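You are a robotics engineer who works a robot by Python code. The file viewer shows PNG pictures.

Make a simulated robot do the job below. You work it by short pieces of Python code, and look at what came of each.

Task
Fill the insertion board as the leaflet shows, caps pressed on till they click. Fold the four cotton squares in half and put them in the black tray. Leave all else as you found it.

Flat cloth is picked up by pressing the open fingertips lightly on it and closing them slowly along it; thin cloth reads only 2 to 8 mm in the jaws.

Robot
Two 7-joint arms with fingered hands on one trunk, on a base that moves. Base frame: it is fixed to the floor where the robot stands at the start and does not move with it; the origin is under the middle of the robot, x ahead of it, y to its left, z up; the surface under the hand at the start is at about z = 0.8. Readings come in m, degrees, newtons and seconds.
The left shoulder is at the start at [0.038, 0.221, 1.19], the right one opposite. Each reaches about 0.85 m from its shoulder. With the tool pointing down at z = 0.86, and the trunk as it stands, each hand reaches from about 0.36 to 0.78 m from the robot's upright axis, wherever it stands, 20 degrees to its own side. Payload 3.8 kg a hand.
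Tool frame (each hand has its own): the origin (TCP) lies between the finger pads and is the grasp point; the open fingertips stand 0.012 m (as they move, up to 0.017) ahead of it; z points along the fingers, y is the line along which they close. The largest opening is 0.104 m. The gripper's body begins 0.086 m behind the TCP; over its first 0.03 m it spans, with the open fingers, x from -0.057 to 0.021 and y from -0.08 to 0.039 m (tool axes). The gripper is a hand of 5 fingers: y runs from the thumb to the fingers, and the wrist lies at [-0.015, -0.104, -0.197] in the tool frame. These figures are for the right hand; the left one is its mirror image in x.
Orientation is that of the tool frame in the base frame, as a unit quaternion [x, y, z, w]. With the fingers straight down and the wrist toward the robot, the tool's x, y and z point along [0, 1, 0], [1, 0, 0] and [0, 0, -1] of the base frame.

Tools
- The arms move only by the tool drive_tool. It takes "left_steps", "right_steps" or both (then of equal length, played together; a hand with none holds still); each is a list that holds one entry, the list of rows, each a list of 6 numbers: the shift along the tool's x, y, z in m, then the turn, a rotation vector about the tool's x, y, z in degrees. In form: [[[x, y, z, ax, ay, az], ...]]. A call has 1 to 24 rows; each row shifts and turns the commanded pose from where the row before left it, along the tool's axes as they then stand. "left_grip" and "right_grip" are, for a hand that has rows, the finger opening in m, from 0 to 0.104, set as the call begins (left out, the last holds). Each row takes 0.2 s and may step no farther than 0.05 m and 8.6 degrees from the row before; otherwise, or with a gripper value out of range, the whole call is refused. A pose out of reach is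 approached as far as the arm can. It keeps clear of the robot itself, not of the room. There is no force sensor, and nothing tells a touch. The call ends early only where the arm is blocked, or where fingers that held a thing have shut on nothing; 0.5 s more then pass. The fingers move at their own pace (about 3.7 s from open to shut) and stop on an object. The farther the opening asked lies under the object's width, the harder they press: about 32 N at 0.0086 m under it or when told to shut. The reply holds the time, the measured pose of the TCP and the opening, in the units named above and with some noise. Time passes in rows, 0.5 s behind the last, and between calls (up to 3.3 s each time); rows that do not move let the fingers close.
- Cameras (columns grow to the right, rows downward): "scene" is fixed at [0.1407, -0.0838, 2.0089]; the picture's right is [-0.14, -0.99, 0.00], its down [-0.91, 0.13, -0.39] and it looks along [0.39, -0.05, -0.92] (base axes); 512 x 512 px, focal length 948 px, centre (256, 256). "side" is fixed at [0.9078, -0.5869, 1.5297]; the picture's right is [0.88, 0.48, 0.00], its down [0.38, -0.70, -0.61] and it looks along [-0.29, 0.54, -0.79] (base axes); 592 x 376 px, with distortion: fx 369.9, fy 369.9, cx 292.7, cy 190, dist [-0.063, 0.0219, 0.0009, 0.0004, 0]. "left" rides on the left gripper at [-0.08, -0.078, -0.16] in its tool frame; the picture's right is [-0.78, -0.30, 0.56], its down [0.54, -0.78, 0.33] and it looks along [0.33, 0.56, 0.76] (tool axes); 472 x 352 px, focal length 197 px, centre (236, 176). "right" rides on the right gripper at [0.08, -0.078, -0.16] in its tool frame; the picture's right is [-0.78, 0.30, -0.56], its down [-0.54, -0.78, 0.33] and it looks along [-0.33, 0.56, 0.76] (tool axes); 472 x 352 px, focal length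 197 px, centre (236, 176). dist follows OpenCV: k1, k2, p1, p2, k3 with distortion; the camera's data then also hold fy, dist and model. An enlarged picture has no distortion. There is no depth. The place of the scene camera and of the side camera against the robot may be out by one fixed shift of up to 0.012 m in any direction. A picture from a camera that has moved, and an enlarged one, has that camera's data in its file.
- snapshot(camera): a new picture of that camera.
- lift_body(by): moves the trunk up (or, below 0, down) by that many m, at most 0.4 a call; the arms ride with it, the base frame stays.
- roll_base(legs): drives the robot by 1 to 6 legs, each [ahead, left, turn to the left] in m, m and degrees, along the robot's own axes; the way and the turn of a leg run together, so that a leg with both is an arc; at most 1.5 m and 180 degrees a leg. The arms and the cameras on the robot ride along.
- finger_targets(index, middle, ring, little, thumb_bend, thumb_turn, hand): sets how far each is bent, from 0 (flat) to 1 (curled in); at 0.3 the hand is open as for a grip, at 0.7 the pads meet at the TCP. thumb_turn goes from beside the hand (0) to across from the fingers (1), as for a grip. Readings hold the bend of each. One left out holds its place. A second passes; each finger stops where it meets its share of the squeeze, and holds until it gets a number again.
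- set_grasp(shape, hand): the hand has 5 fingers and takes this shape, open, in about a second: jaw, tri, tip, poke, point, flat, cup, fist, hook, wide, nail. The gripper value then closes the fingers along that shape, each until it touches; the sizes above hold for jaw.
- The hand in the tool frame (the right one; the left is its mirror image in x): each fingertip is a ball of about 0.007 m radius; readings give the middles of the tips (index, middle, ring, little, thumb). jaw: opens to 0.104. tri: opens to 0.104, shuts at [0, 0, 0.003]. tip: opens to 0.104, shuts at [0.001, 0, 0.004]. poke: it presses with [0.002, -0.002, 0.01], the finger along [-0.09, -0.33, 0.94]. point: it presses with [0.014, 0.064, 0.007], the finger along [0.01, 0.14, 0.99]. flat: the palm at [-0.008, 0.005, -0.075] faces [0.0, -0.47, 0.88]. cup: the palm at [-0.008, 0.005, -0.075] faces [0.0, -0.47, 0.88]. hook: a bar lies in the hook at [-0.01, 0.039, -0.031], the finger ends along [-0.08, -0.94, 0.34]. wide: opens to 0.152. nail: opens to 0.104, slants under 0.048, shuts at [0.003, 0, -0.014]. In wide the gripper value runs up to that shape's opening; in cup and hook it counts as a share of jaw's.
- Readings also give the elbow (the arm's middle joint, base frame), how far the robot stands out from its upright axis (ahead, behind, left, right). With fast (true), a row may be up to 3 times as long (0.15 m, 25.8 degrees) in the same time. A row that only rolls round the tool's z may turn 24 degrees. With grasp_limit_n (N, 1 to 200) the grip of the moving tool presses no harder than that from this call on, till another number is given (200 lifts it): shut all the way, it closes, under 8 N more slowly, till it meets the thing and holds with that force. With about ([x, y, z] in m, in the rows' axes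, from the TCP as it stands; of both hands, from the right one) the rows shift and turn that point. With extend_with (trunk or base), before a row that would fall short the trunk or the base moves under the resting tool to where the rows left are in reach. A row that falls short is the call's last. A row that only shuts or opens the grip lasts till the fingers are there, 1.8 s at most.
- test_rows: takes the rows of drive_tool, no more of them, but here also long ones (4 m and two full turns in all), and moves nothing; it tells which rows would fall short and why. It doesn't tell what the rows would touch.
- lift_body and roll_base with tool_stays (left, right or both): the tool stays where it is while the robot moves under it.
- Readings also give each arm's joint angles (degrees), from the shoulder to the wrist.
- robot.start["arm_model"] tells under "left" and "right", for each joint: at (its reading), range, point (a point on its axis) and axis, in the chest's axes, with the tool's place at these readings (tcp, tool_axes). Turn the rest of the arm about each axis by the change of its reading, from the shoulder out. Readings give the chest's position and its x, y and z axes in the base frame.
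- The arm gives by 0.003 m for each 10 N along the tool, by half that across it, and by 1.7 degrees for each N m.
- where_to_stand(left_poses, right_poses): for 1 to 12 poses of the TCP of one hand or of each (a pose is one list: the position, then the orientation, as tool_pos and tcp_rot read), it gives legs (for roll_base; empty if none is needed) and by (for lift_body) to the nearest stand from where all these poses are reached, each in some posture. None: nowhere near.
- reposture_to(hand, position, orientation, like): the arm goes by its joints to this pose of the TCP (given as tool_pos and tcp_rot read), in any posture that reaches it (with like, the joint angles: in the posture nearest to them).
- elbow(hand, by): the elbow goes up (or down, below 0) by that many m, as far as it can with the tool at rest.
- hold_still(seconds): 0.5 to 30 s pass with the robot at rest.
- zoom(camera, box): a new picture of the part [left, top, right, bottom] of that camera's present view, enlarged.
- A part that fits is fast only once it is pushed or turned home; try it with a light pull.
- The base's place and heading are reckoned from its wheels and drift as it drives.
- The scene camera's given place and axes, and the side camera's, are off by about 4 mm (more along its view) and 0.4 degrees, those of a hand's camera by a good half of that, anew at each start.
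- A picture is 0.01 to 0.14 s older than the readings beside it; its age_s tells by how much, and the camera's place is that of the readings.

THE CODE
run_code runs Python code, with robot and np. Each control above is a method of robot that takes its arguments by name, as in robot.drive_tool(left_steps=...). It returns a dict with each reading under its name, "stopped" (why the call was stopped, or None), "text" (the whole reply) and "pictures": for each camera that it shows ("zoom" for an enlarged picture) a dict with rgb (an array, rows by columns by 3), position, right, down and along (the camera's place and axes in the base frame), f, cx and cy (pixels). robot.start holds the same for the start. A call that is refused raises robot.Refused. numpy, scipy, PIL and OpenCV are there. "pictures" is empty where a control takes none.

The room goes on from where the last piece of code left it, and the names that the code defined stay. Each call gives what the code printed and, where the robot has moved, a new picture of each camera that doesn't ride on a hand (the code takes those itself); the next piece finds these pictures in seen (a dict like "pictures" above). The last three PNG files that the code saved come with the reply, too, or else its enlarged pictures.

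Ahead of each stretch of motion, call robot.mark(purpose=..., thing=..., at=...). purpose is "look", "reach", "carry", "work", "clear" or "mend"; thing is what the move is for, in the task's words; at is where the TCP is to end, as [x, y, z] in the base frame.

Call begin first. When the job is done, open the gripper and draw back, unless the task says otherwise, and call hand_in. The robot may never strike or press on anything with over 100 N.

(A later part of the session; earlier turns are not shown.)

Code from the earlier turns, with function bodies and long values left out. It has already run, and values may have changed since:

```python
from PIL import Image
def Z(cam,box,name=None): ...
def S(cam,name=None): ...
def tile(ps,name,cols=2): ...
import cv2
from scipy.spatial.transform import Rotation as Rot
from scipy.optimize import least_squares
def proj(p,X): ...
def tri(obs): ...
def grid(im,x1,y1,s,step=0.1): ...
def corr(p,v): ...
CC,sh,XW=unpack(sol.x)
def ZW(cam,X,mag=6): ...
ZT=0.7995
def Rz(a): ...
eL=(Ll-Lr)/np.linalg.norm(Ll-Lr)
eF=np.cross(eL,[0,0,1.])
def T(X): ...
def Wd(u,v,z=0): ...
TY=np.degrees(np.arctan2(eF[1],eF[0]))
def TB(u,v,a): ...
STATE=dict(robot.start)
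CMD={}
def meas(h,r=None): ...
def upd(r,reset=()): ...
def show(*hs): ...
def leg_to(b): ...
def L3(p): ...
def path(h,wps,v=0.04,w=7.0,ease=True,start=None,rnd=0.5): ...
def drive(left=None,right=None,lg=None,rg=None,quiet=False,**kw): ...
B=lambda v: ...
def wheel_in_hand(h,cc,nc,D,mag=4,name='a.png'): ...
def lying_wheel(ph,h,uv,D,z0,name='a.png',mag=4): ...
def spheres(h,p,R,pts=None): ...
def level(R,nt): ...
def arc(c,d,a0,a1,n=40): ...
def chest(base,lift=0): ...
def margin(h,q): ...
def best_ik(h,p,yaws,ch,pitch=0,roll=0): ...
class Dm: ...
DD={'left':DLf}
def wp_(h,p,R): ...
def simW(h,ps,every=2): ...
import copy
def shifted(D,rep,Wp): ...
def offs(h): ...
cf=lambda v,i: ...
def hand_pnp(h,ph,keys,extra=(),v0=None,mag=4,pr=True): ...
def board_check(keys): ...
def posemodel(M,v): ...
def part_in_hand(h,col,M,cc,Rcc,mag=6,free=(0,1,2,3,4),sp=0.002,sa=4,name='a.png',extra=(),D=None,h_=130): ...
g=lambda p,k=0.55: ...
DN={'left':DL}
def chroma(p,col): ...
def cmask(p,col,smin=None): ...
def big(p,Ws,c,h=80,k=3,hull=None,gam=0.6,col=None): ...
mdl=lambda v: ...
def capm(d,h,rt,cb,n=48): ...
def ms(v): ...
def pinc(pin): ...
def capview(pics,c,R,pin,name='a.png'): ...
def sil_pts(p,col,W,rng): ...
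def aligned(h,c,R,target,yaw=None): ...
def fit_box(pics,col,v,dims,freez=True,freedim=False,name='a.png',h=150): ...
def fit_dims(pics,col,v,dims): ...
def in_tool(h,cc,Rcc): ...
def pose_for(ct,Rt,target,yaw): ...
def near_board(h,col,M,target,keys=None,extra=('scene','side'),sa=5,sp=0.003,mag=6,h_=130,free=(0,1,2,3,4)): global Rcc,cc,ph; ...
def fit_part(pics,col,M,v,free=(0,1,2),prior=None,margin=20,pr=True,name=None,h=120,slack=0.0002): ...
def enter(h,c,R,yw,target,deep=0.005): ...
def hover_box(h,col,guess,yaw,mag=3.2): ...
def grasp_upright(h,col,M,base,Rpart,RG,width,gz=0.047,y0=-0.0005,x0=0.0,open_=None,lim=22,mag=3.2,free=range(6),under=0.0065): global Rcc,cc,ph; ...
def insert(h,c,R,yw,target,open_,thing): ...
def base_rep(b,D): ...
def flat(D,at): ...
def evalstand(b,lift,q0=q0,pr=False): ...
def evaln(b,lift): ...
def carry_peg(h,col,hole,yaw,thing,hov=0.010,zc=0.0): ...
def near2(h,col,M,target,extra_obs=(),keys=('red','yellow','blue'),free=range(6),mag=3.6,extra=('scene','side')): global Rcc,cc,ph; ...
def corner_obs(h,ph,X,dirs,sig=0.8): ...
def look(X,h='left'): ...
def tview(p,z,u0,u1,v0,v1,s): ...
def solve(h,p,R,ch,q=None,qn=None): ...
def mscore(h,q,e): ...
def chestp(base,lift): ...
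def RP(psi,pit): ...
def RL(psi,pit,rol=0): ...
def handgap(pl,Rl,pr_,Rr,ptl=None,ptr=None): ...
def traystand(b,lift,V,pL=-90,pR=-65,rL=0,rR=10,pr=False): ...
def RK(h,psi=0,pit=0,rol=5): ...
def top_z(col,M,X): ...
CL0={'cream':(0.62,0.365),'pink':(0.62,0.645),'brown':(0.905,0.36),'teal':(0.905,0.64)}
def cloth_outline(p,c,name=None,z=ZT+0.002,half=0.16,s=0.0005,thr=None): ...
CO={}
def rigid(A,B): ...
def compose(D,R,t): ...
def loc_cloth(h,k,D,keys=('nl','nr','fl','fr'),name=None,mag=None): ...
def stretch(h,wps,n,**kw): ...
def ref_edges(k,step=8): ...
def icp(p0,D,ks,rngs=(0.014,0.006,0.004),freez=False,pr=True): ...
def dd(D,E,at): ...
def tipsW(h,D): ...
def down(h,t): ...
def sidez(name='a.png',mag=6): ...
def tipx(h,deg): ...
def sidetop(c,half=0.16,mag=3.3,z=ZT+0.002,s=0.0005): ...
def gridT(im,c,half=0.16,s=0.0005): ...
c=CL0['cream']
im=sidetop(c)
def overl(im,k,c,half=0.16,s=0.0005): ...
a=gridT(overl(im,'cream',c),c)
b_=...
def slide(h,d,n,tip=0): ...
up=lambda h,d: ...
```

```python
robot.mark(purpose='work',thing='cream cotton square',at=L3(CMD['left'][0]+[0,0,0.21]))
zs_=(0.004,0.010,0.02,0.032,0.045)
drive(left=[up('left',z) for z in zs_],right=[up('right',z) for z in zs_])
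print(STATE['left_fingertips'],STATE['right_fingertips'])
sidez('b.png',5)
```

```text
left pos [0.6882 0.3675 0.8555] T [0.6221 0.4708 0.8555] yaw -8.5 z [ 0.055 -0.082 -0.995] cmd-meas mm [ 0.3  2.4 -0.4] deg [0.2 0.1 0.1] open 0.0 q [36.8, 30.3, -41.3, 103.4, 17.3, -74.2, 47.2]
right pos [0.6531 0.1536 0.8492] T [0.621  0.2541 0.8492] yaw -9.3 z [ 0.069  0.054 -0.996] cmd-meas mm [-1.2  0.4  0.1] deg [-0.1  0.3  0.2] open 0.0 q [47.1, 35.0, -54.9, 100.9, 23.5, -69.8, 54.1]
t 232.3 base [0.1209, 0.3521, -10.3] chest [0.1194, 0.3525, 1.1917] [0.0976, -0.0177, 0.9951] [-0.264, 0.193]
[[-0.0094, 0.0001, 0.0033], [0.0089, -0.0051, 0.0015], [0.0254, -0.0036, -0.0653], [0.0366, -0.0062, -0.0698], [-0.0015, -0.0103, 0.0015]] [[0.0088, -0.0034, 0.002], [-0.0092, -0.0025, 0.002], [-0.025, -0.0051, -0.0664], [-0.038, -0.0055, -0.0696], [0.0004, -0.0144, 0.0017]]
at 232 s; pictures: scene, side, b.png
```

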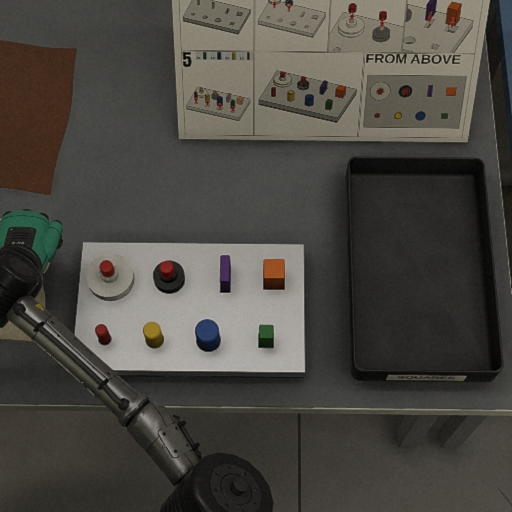

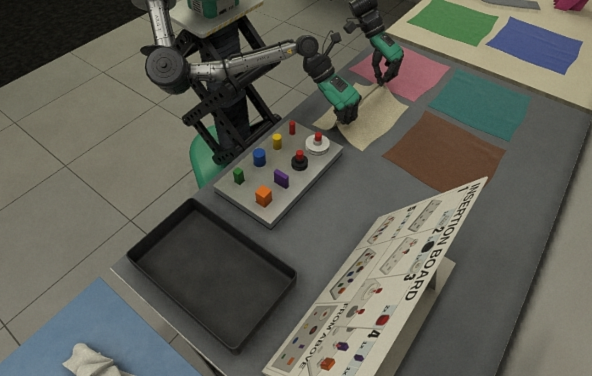

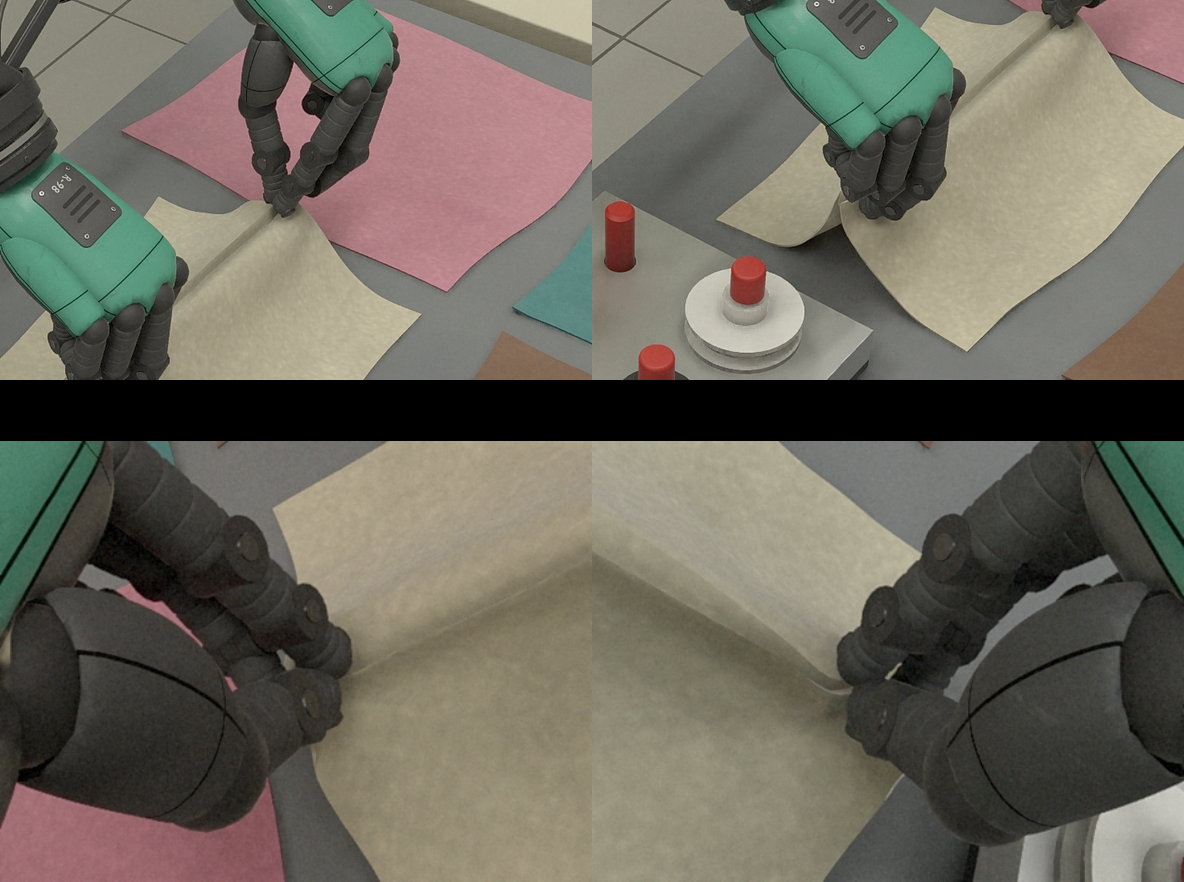

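```python
def rot_pitch(h,R,deg): return Rot.from_rotvec(DN[h].R.T@eL*np.radians(-deg)).as_matrix()@R
P={}
for h in('left','right'):
    p,R=CMD[h]; z1=DN[h].rep(np.r_[DN[h].W(p)[:2],1.015])
    P[h]=path(h,[(z1,rot_pitch(h,R,8))],v=0.028)
robot.mark(purpose='work',thing='cream cotton square',at=L3(P['left'][-1][0]))
drive(left=P['left'],right=P['right'])
z=ZW('side',Wd(0.63,0.36,0.96),2.6); Image.fromarray(cv2.resize(g(z,0.7),None,fx=1.6,fy=1.6)).save('a.png')
pl,pr_=S('left'),S('right')
tile([cv2.resize(g(pl,0.8),None,fx=1.6,fy=1.6),cv2.resize(g(pr_,0.8),None,fx=1.6,fy=1.6)],'b.png',2)
```

```text
left pos [0.6877 0.3678 1.0138] T [0.6216 0.471  1.0138] yaw -8.2 z [ 0.188 -0.1   -0.977] cmd-meas mm [ 0.8  2.1 -0.4] deg [-0.  -0.1 -0.1] open 0.0 q [48.1, 30.7, -36.1, 115.4, 21.5, -89.7, 46.3]
right pos [0.6519 0.1542 1.0081] T [0.6197 0.2545 1.0081] yaw -9.2 z [ 0.206  0.035 -0.978] cmd-meas mm [ 0.  -0.2 -0.3] deg [-0.4  0.3  0. ] open 0.0 q [57.2, 37.0, -47.9, 113.7, 28.7, -83.9, 53.1]
t 234.2 base [0.121, 0.3521, -10.3] chest [0.1195, 0.3525, 1.192] [0.0974, -0.0177, 0.9951] [-0.264, 0.193]
at 235 s; pictures: scene, side, a.png, b.png
```

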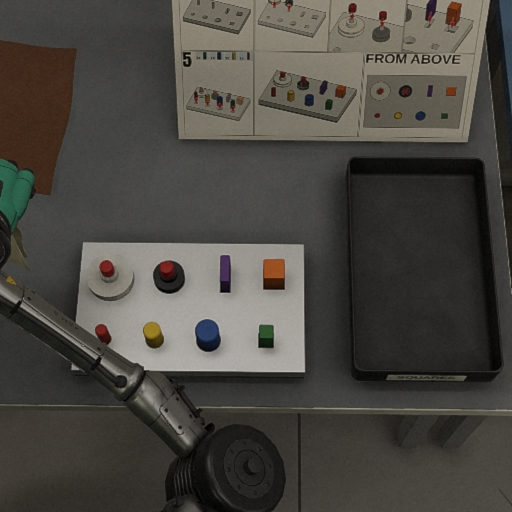

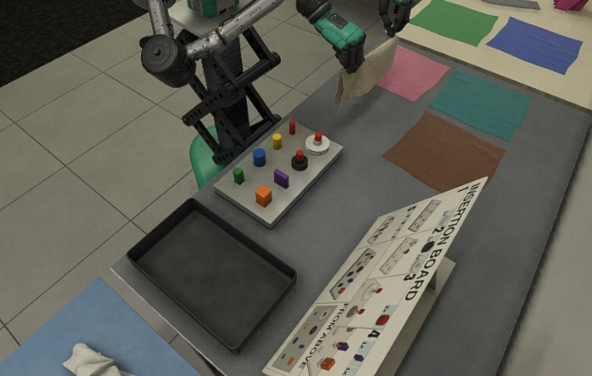

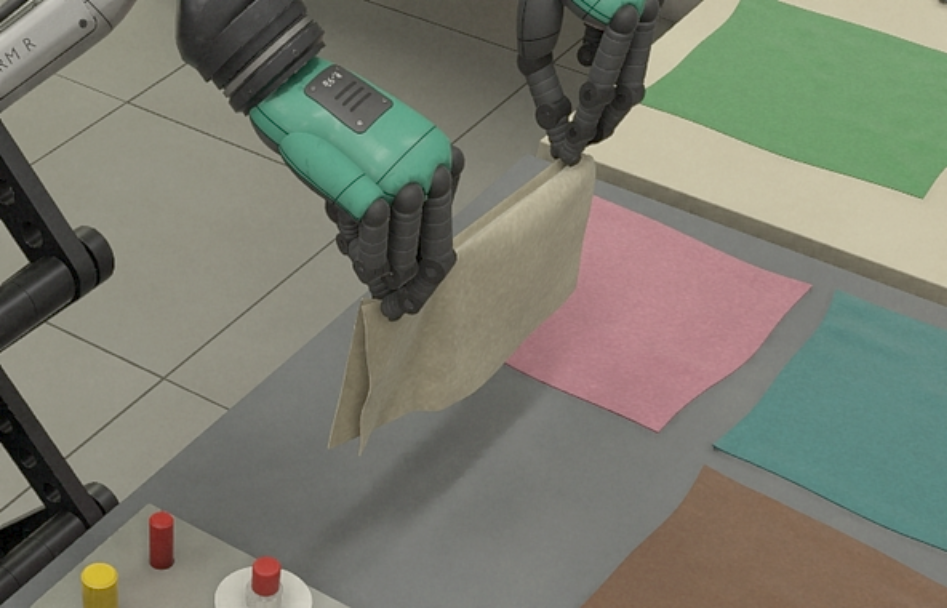

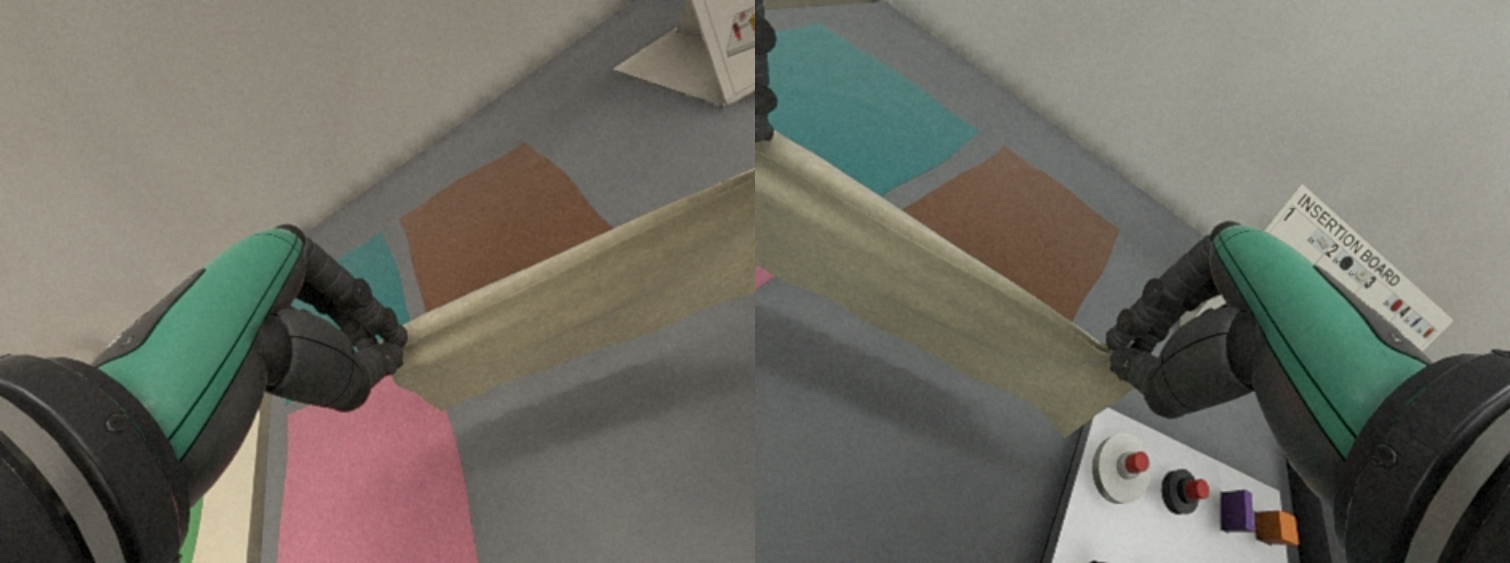

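```python
X=tri([(z,np.array([331,447])/1.6),(DN['right'].pic(pr_),np.array([310,435])/1.6)]); print(X)
```

```text
(array([0.643 , 0.1382, 0.9026]), [0.0004969955621703478, 0.0004969955621706051])
at 235 s; pictures: none, as the robot has not moved
```

```python
sidez('b.png',7)
```

```text
at 239 s; pictures: b.png
```

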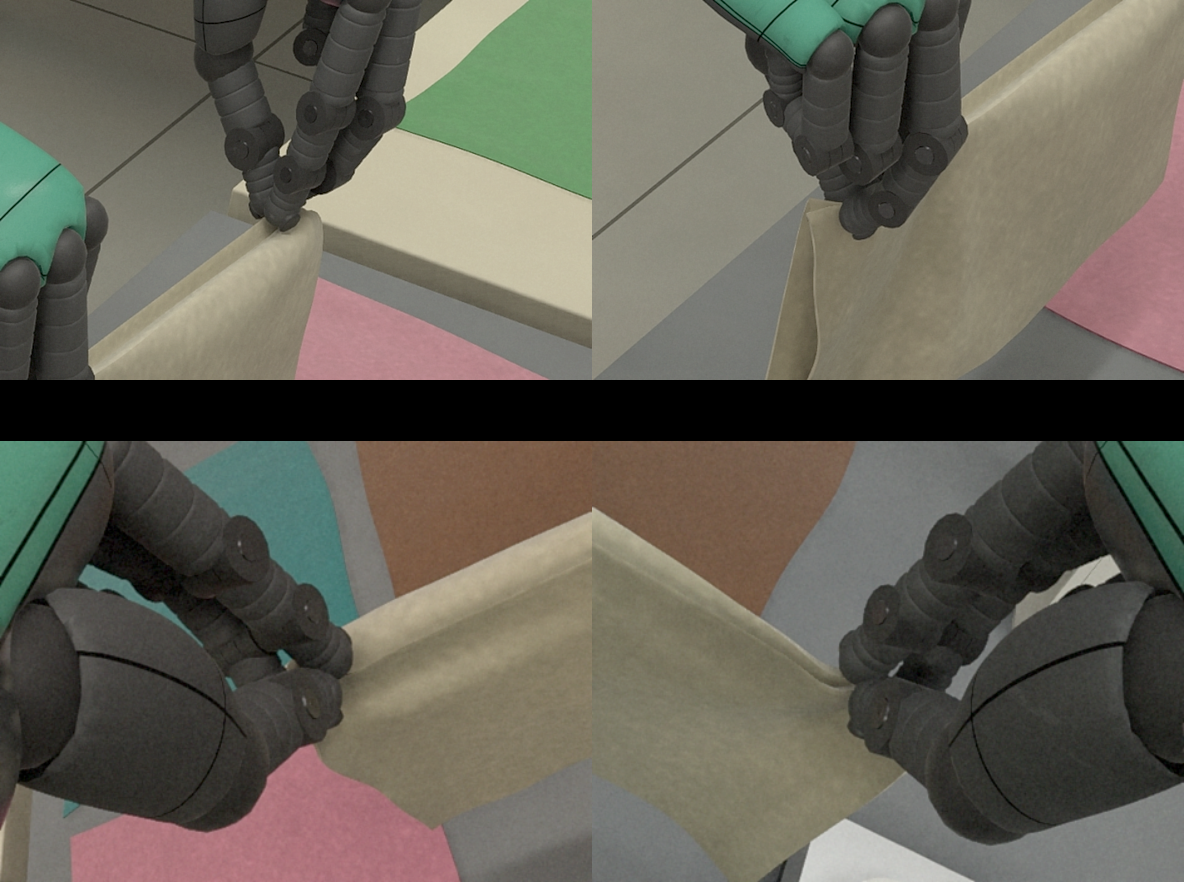

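```python
def Dbase():
    "mean correction of both hands"
    a=np.mean([Rot.from_matrix(DN[h].R).as_rotvec()[2] for h in('left','right')]); m=(meas('left')[0]+meas('right')[0])/2
    E=copy.copy(DN['left']); E.R=Rz(np.degrees(a)); E.t=(DN['left'].W(m)+DN['right'].W(m))/2-E.R@m; return E
def base_true(D):
    x,y,a=STATE['robot x, y, heading']; t=T(D.W(np.array([x,y,0.9]))); return np.array([t[0],t[1],a+np.degrees(Rot.from_matrix(D.R).as_rotvec()[2])-TY])
DB=Dbase(); print(base_true(DB),DB.t)
ST_TRAY=(0.215,0.165,-64)
leg=leg_to(base_rep(TB(*ST_TRAY),DB)); print(leg)
robot.mark(purpose='carry',thing='folded cream cotton square',at=L3(DB.rep(Wd(0.76,-0.245,0.845))))
r=upd(robot.roll_base(legs=[leg]),reset=('left','right')); show('left','right')
pl,pr_=S('left'),S('right')
tile([cv2.resize(g(pl,0.8),None,fx=1.6,fy=1.6),cv2.resize(g(pr_,0.8),None,fx=1.6,fy=1.6)],'b.png',2)
```

```text
[ 0.0833  0.3613 -0.7442] [ 0.0213 -0.0094  0.0044]
[0.2276886644021814, -0.1003213081459851, -63.25578203594682]
left pos [ 0.4718 -0.3694  1.0133] T [ 0.5239 -0.2909  1.0133] yaw -73.1 z [-0.007 -0.212 -0.977] cmd-meas mm [0. 0. 0.] deg [0. 0. 0.] open 0.0015 q [48.0, 30.7, -36.1, 115.3, 21.5, -89.7, 46.2]
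right pos [ 0.2619 -0.4288  1.0076] T [ 0.3259 -0.3825  1.0076] yaw -73.8 z [ 0.119 -0.17  -0.978] cmd-meas mm [0. 0. 0.] deg [0. 0. 0.] open 0.0 q [57.1, 37.1, -47.8, 113.7, 28.9, -83.7, 53.0]
t 243.3 base [0.2164, 0.1335, -74.9] chest [0.2149, 0.1378, 1.1919] [0.0257, -0.0952, 0.9951] [-0.264, 0.193]
at 244 s; pictures: scene, side, b.png
```

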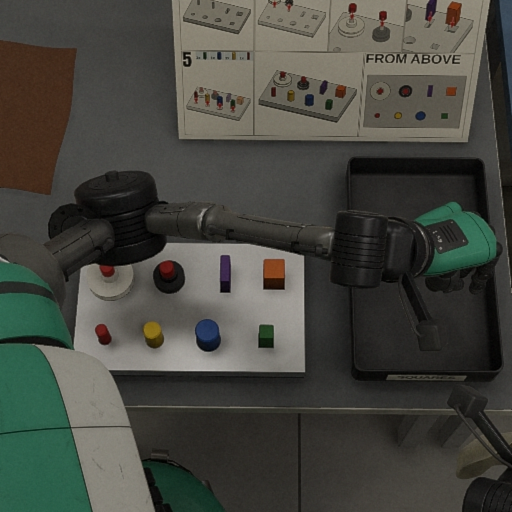

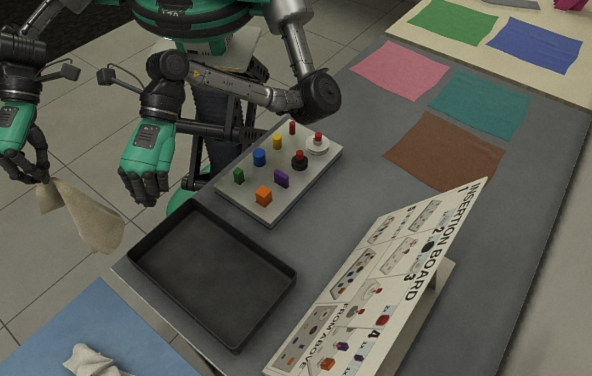

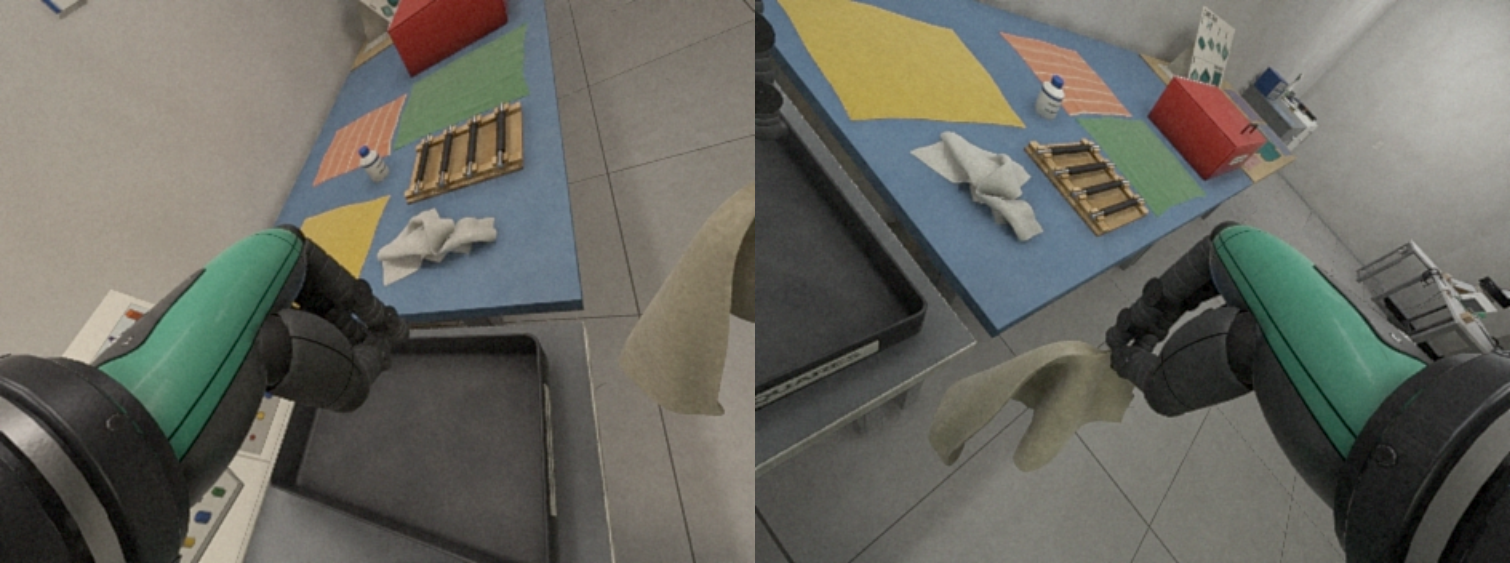

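```python
for h in('left','right'): DD[h]=DN[h]
pR0,RR0=CMD['right']
RRt=RL(-76,20,10); RLt=RL(-88,8,0)
psr=path('right',[wp_('right',Wd(0.44,-0.33,1.075),RL(-70,17,6)),wp_('right',Wd(0.555,-0.28,1.085),RRt)],v=0.032)
psl=stretch('left',[wp_('left',Wd(0.80,-0.25,1.02),RLt)],len(psr))
robot.mark(purpose='mend',thing='cream cotton square',at=L3(psr[-1][0]))
drive(left=psl,right=psr,lg=0.04)
z=ZW('side',Wd(0.63,-0.28,0.96),2.2); Image.fromarray(cv2.resize(g(z,0.7),None,fx=1.6,fy=1.6)).save('a.png')
pl,pr_=S('left'),S('right')
tile([cv2.resize(g(pl,0.8),None,fx=1.6,fy=1.6),cv2.resize(g(pr_,0.8),None,fx=1.6,fy=1.6)],'b.png',2)
```

```text
left pos [ 0.7287 -0.3662  1.0182] T [ 0.7771 -0.2475  1.0182] yaw -97.3 z [-0.027 -0.138 -0.99 ] cmd-meas mm [0.3 0.5 0.2] deg [ 0.1 -0.2 -0. ] open 0.0402 q [51.4, 48.7, -17.6, 80.9, 66.2, -73.1, -15.9]
right pos [ 0.4769 -0.3621  1.0773] T [ 0.5278 -0.2829  1.0773] yaw -88.7 z [ 0.104 -0.365 -0.925] cmd-meas mm [-0.   0.2  0.5] deg [-0.   0.1  0.2] open 0.0 q [78.4, -3.8, -68.4, 87.4, 9.0, -102.9, 79.2]
t 246.4 base [0.2164, 0.1335, -74.9] chest [0.2146, 0.1375, 1.192] [0.0255, -0.0954, 0.9951] [-0.264, 0.193]
at 247 s; pictures: scene, side, a.png, b.png
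```

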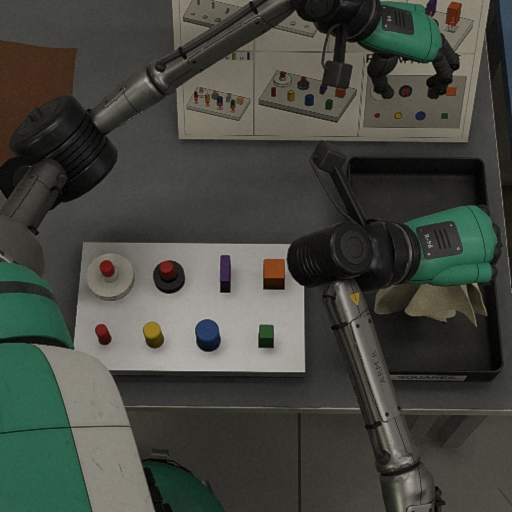

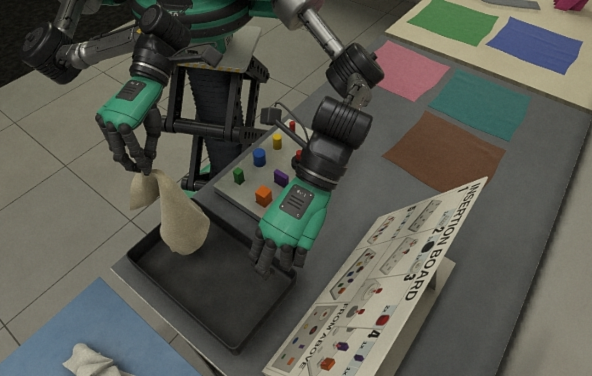

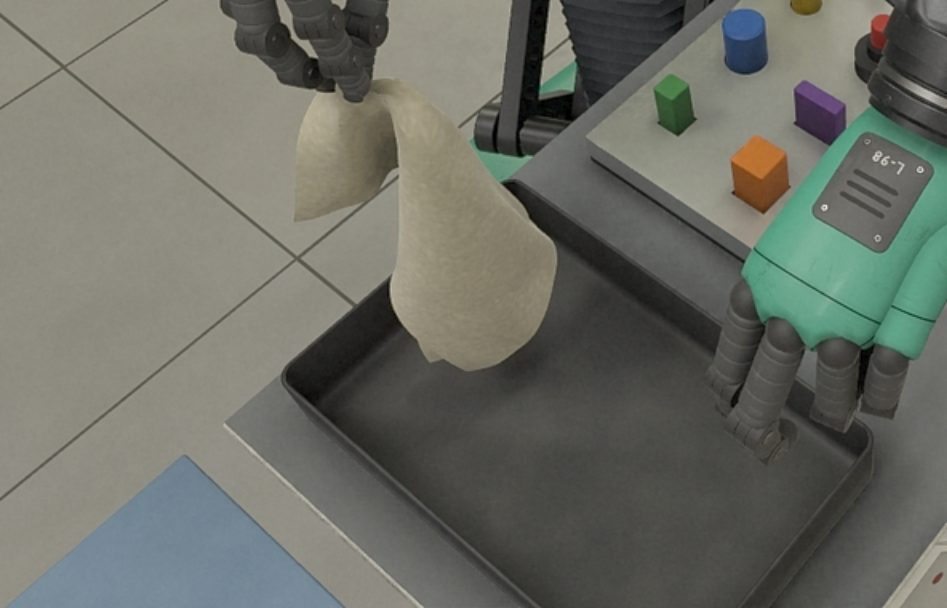

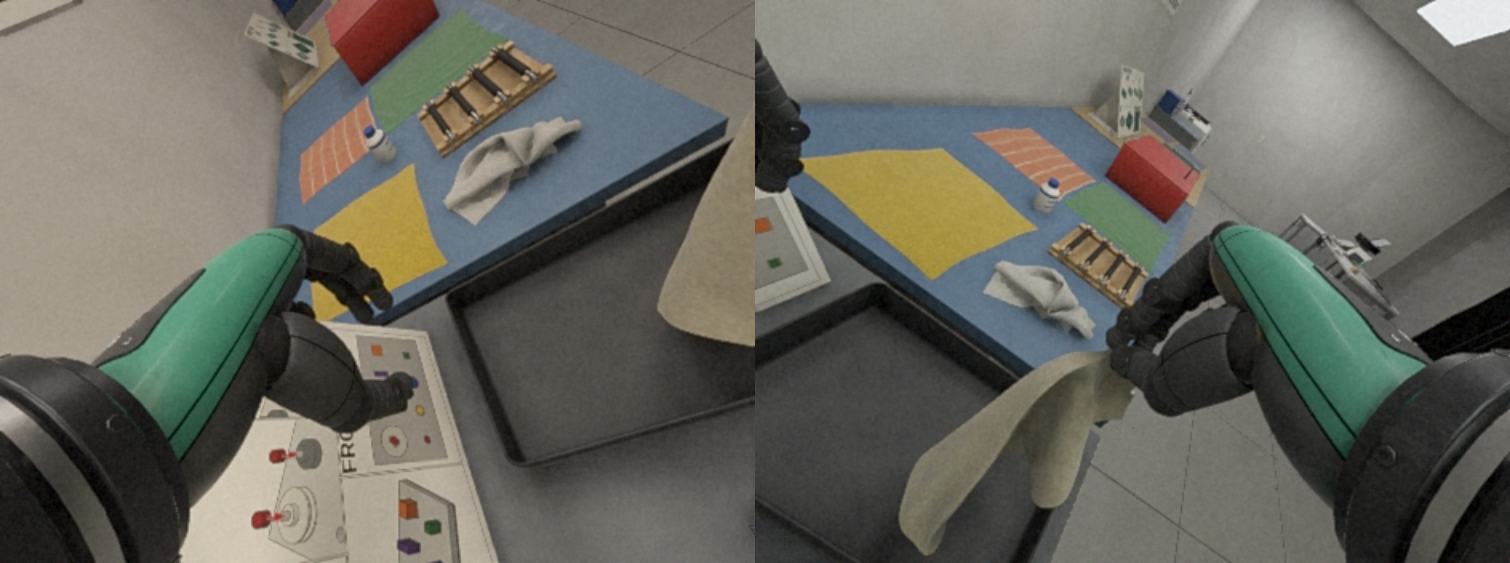

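```python
Xc=Wd(0.585,-0.27,0.95)
zS=ZW('side',Xc,2.8); zC=ZW('scene',Wd(0.56,-0.26,0.92),3.5); pr_=S('right'); pl=S('left')
zR=Z('right',[70,190,270,340]); zR['cam']='right'; zL=Z('left',[272,70,472,220]); zL['cam']='left'
Image.fromarray(cv2.resize(g(zS,0.7),None,fx=2,fy=2)).save('a.png'); Image.fromarray(cv2.resize(g(zC,0.6),None,fx=2,fy=2)).save('b.png')
tile([cv2.resize(g(zR,0.7),None,fx=2,fy=2),cv2.resize(g(zL,0.7),None,fx=2,fy=2)],'c.png',2)
```

```text
at 252 s; pictures: a.png, b.png, c.png
```

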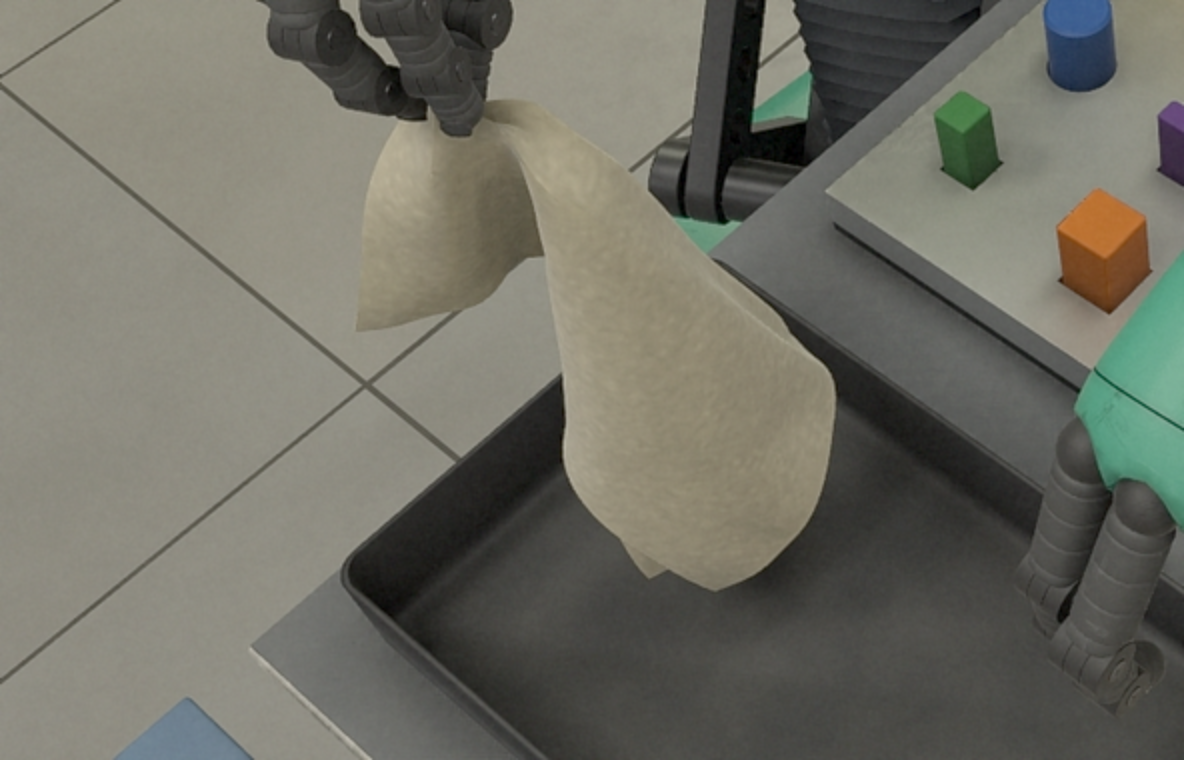

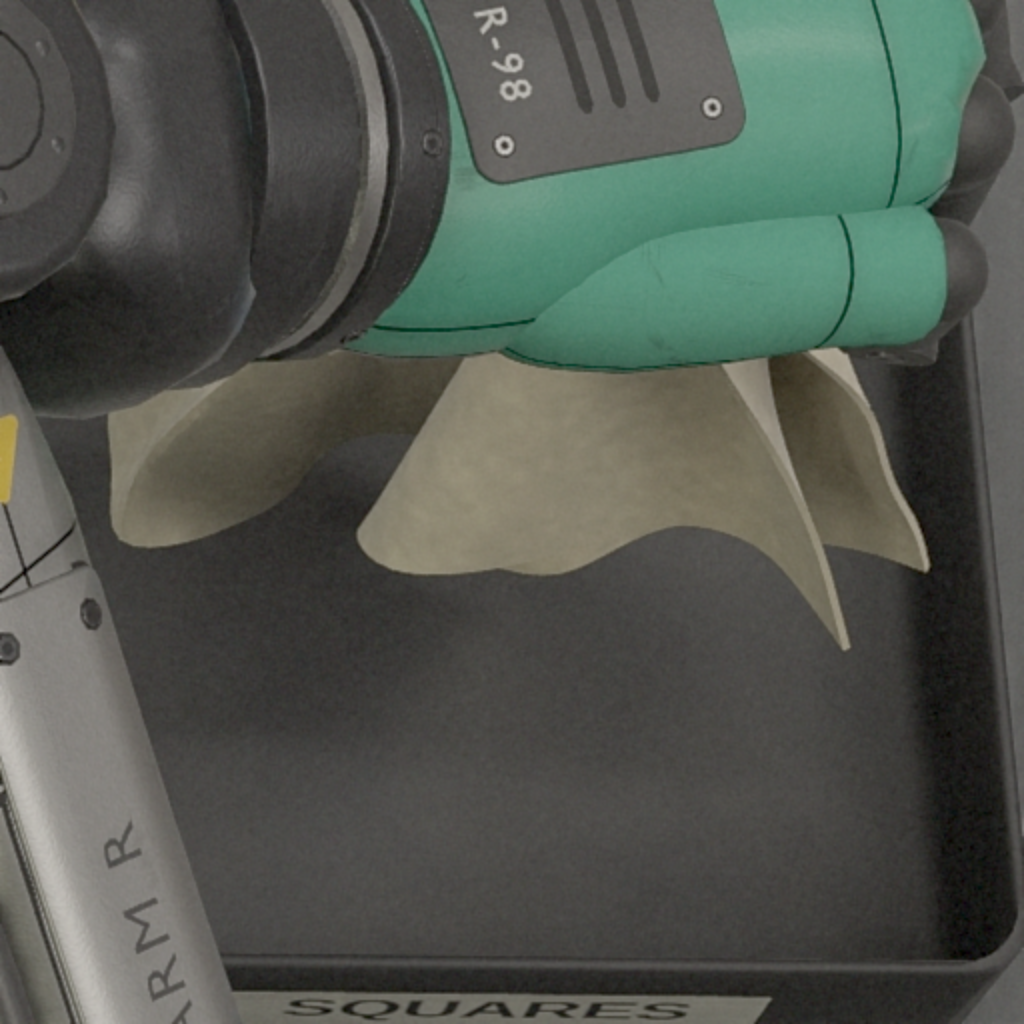

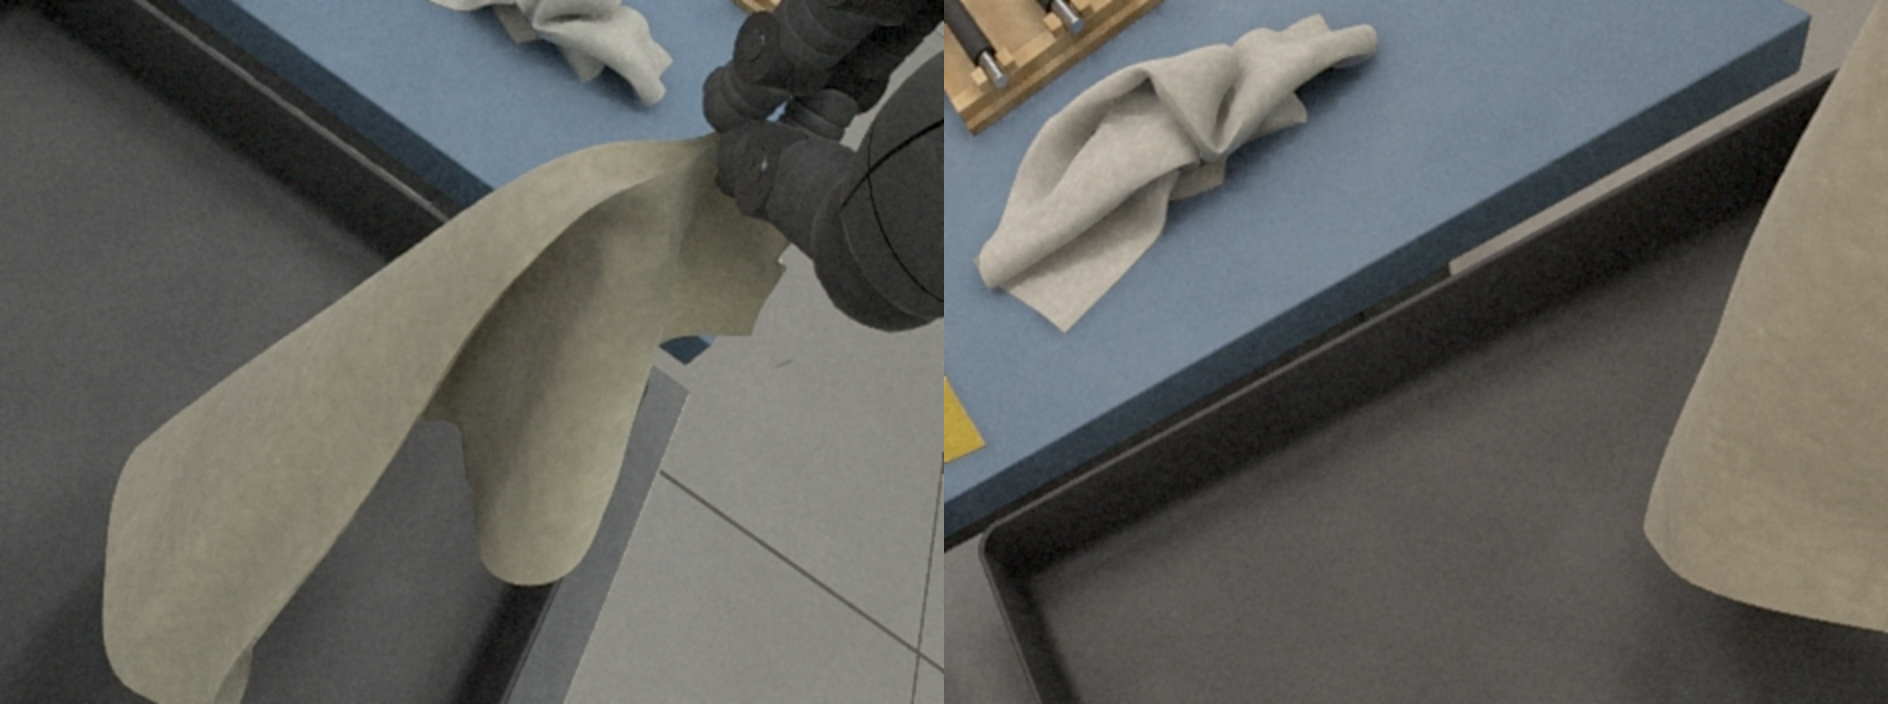

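```python
def rrect(u0,u1,v0,v1,r,z,ds=0.005):
    P=[];N=[]
    for (a,b,n) in(((u0+r,v0),(u1-r,v0),(0,-1)),((u1,v0+r),(u1,v1-r),(1,0)),((u1-r,v1),(u0+r,v1),(0,1)),((u0,v1-r),(u0,v0+r),(-1,0))):
        a=np.array(a);b=np.array(b); k=int(np.linalg.norm(b-a)/ds)
        for t in np.linspace(0,1,k): P.append(Wd(*(a+(b-a)*t),z)); N.append(Wd(*n))
    return np.array(P),np.array(N)
TRAY=(0.4995,0.8098,-0.3628,-0.1732); RIM,RIMN=rrect(*TRAY,0.012,0.845)
def rimpic(p,k=2):
    im=cv2.resize(g(p,0.55),None,fx=k,fy=k,interpolation=cv2.INTER_CUBIC)
    for u,v in proj(p,RIM[::2])*k:
        if abs(u)<5000 and abs(v)<5000: cv2.circle(im,(int(u),int(v)),1,(255,255,0),-1)
    return im
Image.fromarray(rimpic(DN['left'].pic(pl))).save('a.png'); Image.fromarray(rimpic(DN['right'].pic(pr_))).save('b.png'); Image.fromarray(rimpic(ZW('side',Wd(0.65,-0.27,0.83),2.4))).save('c.png')
```

```text
at 253 s; pictures: a.png, b.png, c.png
```

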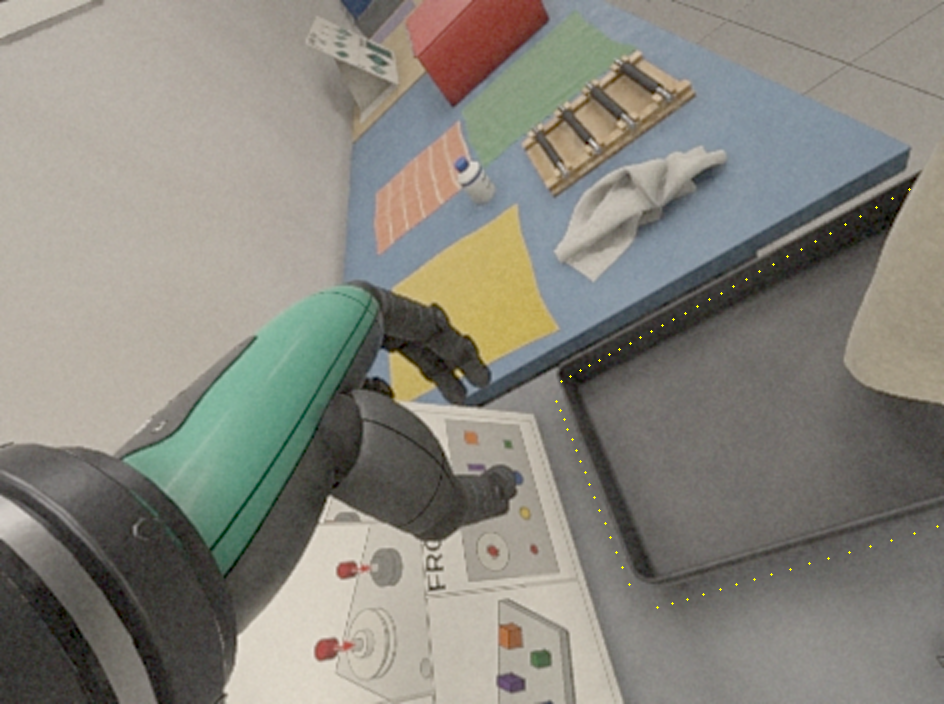

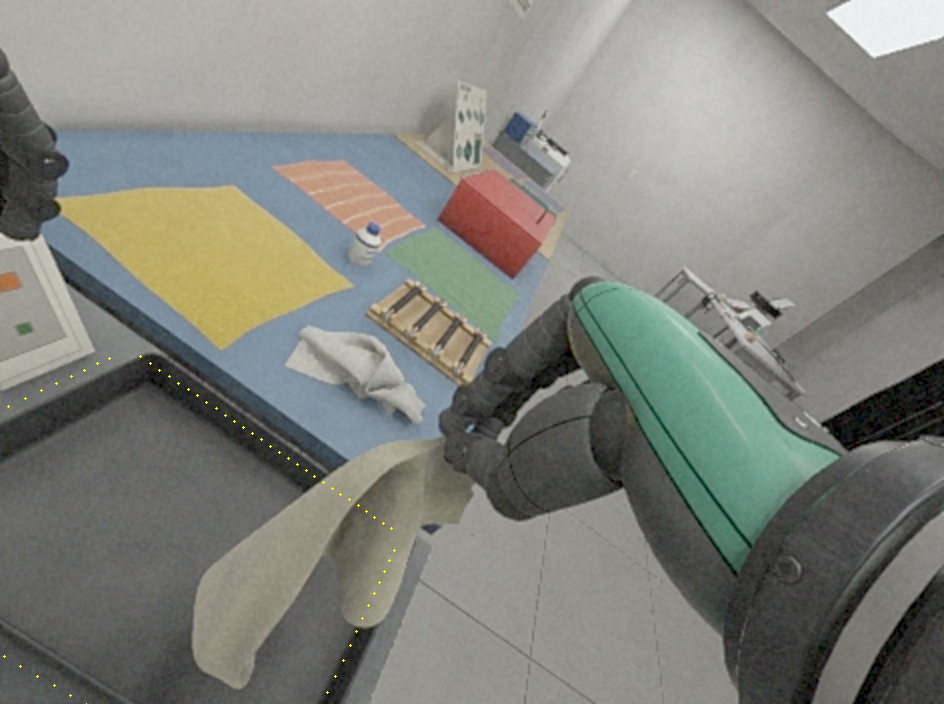

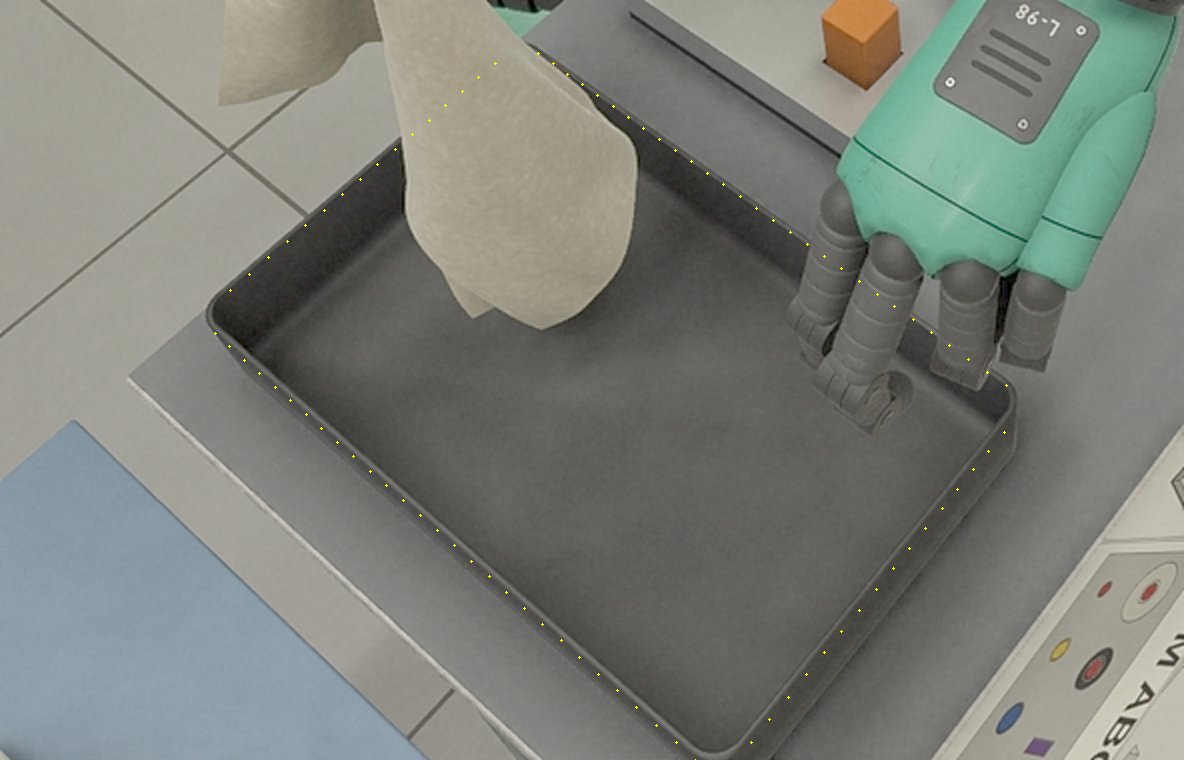

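```python
ZR=0.8482; TRAY=(0.4985,0.8080,-0.3622,-0.1730); RIM,RIMN=rrect(*TRAY,0.012,ZR)
k_=0.0035
FRc=Wd(TRAY[1]-k_,TRAY[2]+k_,ZR); FLc=Wd(TRAY[1]-k_,TRAY[3]-k_,ZR); NRc=Wd(TRAY[0]+k_,TRAY[2]+k_,ZR); NLc=Wd(TRAY[0]+k_,TRAY[3]-k_,ZR); TCo=Wd(0.4614,-0.397,ZT)
def loc_pts(h,p,obs,D0,z_sig=0.003):
    p0=D0.pic(p); o=[(p0,X,np.array(uv),s) for X,uv,s in obs]
    def f(v): return np.r_[np.concatenate([(proj(corr(q,v),X)[0]-uv)/s for q,X,uv,s in o]),v[:2]/0.03,v[2]/z_sig,v[3:5]/np.radians(0.4),v[5]/np.radians(2)]
    s=least_squares(f,np.zeros(6),x_scale=0.001); E=Dm(p0,s.x); print(h,(s.x[:3]*1000).round(1),np.degrees(s.x[3:]).round(2),'res',s.fun[:-6].round(1))
    return compose(D0,E.R,E.t)
DN['left']=loc_pts('left',pl,[(FRc,(560/2,372/2),1),(FLc,(641/2,580/2),1),(XW['leaf_r'],(530/2,413/2),0.7)],DN['left'])
DN['right']=loc_pts('right',pr_,[(FRc,(151/2,353/2),1),(XW['leaf_r'],(93/2,350/2),0.7),(TCo,(431/2,545/2),0.7)],DN['right'])
tile([rimpic(DN['left'].pic(pl)),rimpic(DN['right'].pic(pr_))],'a.png',2); Image.fromarray(rimpic(ZW('side',Wd(0.65,-0.27,0.83),2.4))).save('c.png')
for h in('left','right'): print(T(DN[h].W(meas(h)[0])))
```

```text
left [ 6.9  9.3 -2. ] [0.37 0.21 1.24] res [-1.5 -1.2 -0.5 -0.3  1.9  1.5]
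right [4.8 7.3 0.4] [ 0.03 -0.08  1.36] res [ 0.9 -0.4 -0.6  0.2 -0.1  0. ]
[ 0.8065 -0.2376  1.0168]
[ 0.5623 -0.2729  1.0848]
at 253 s; pictures: a.png, c.png
```

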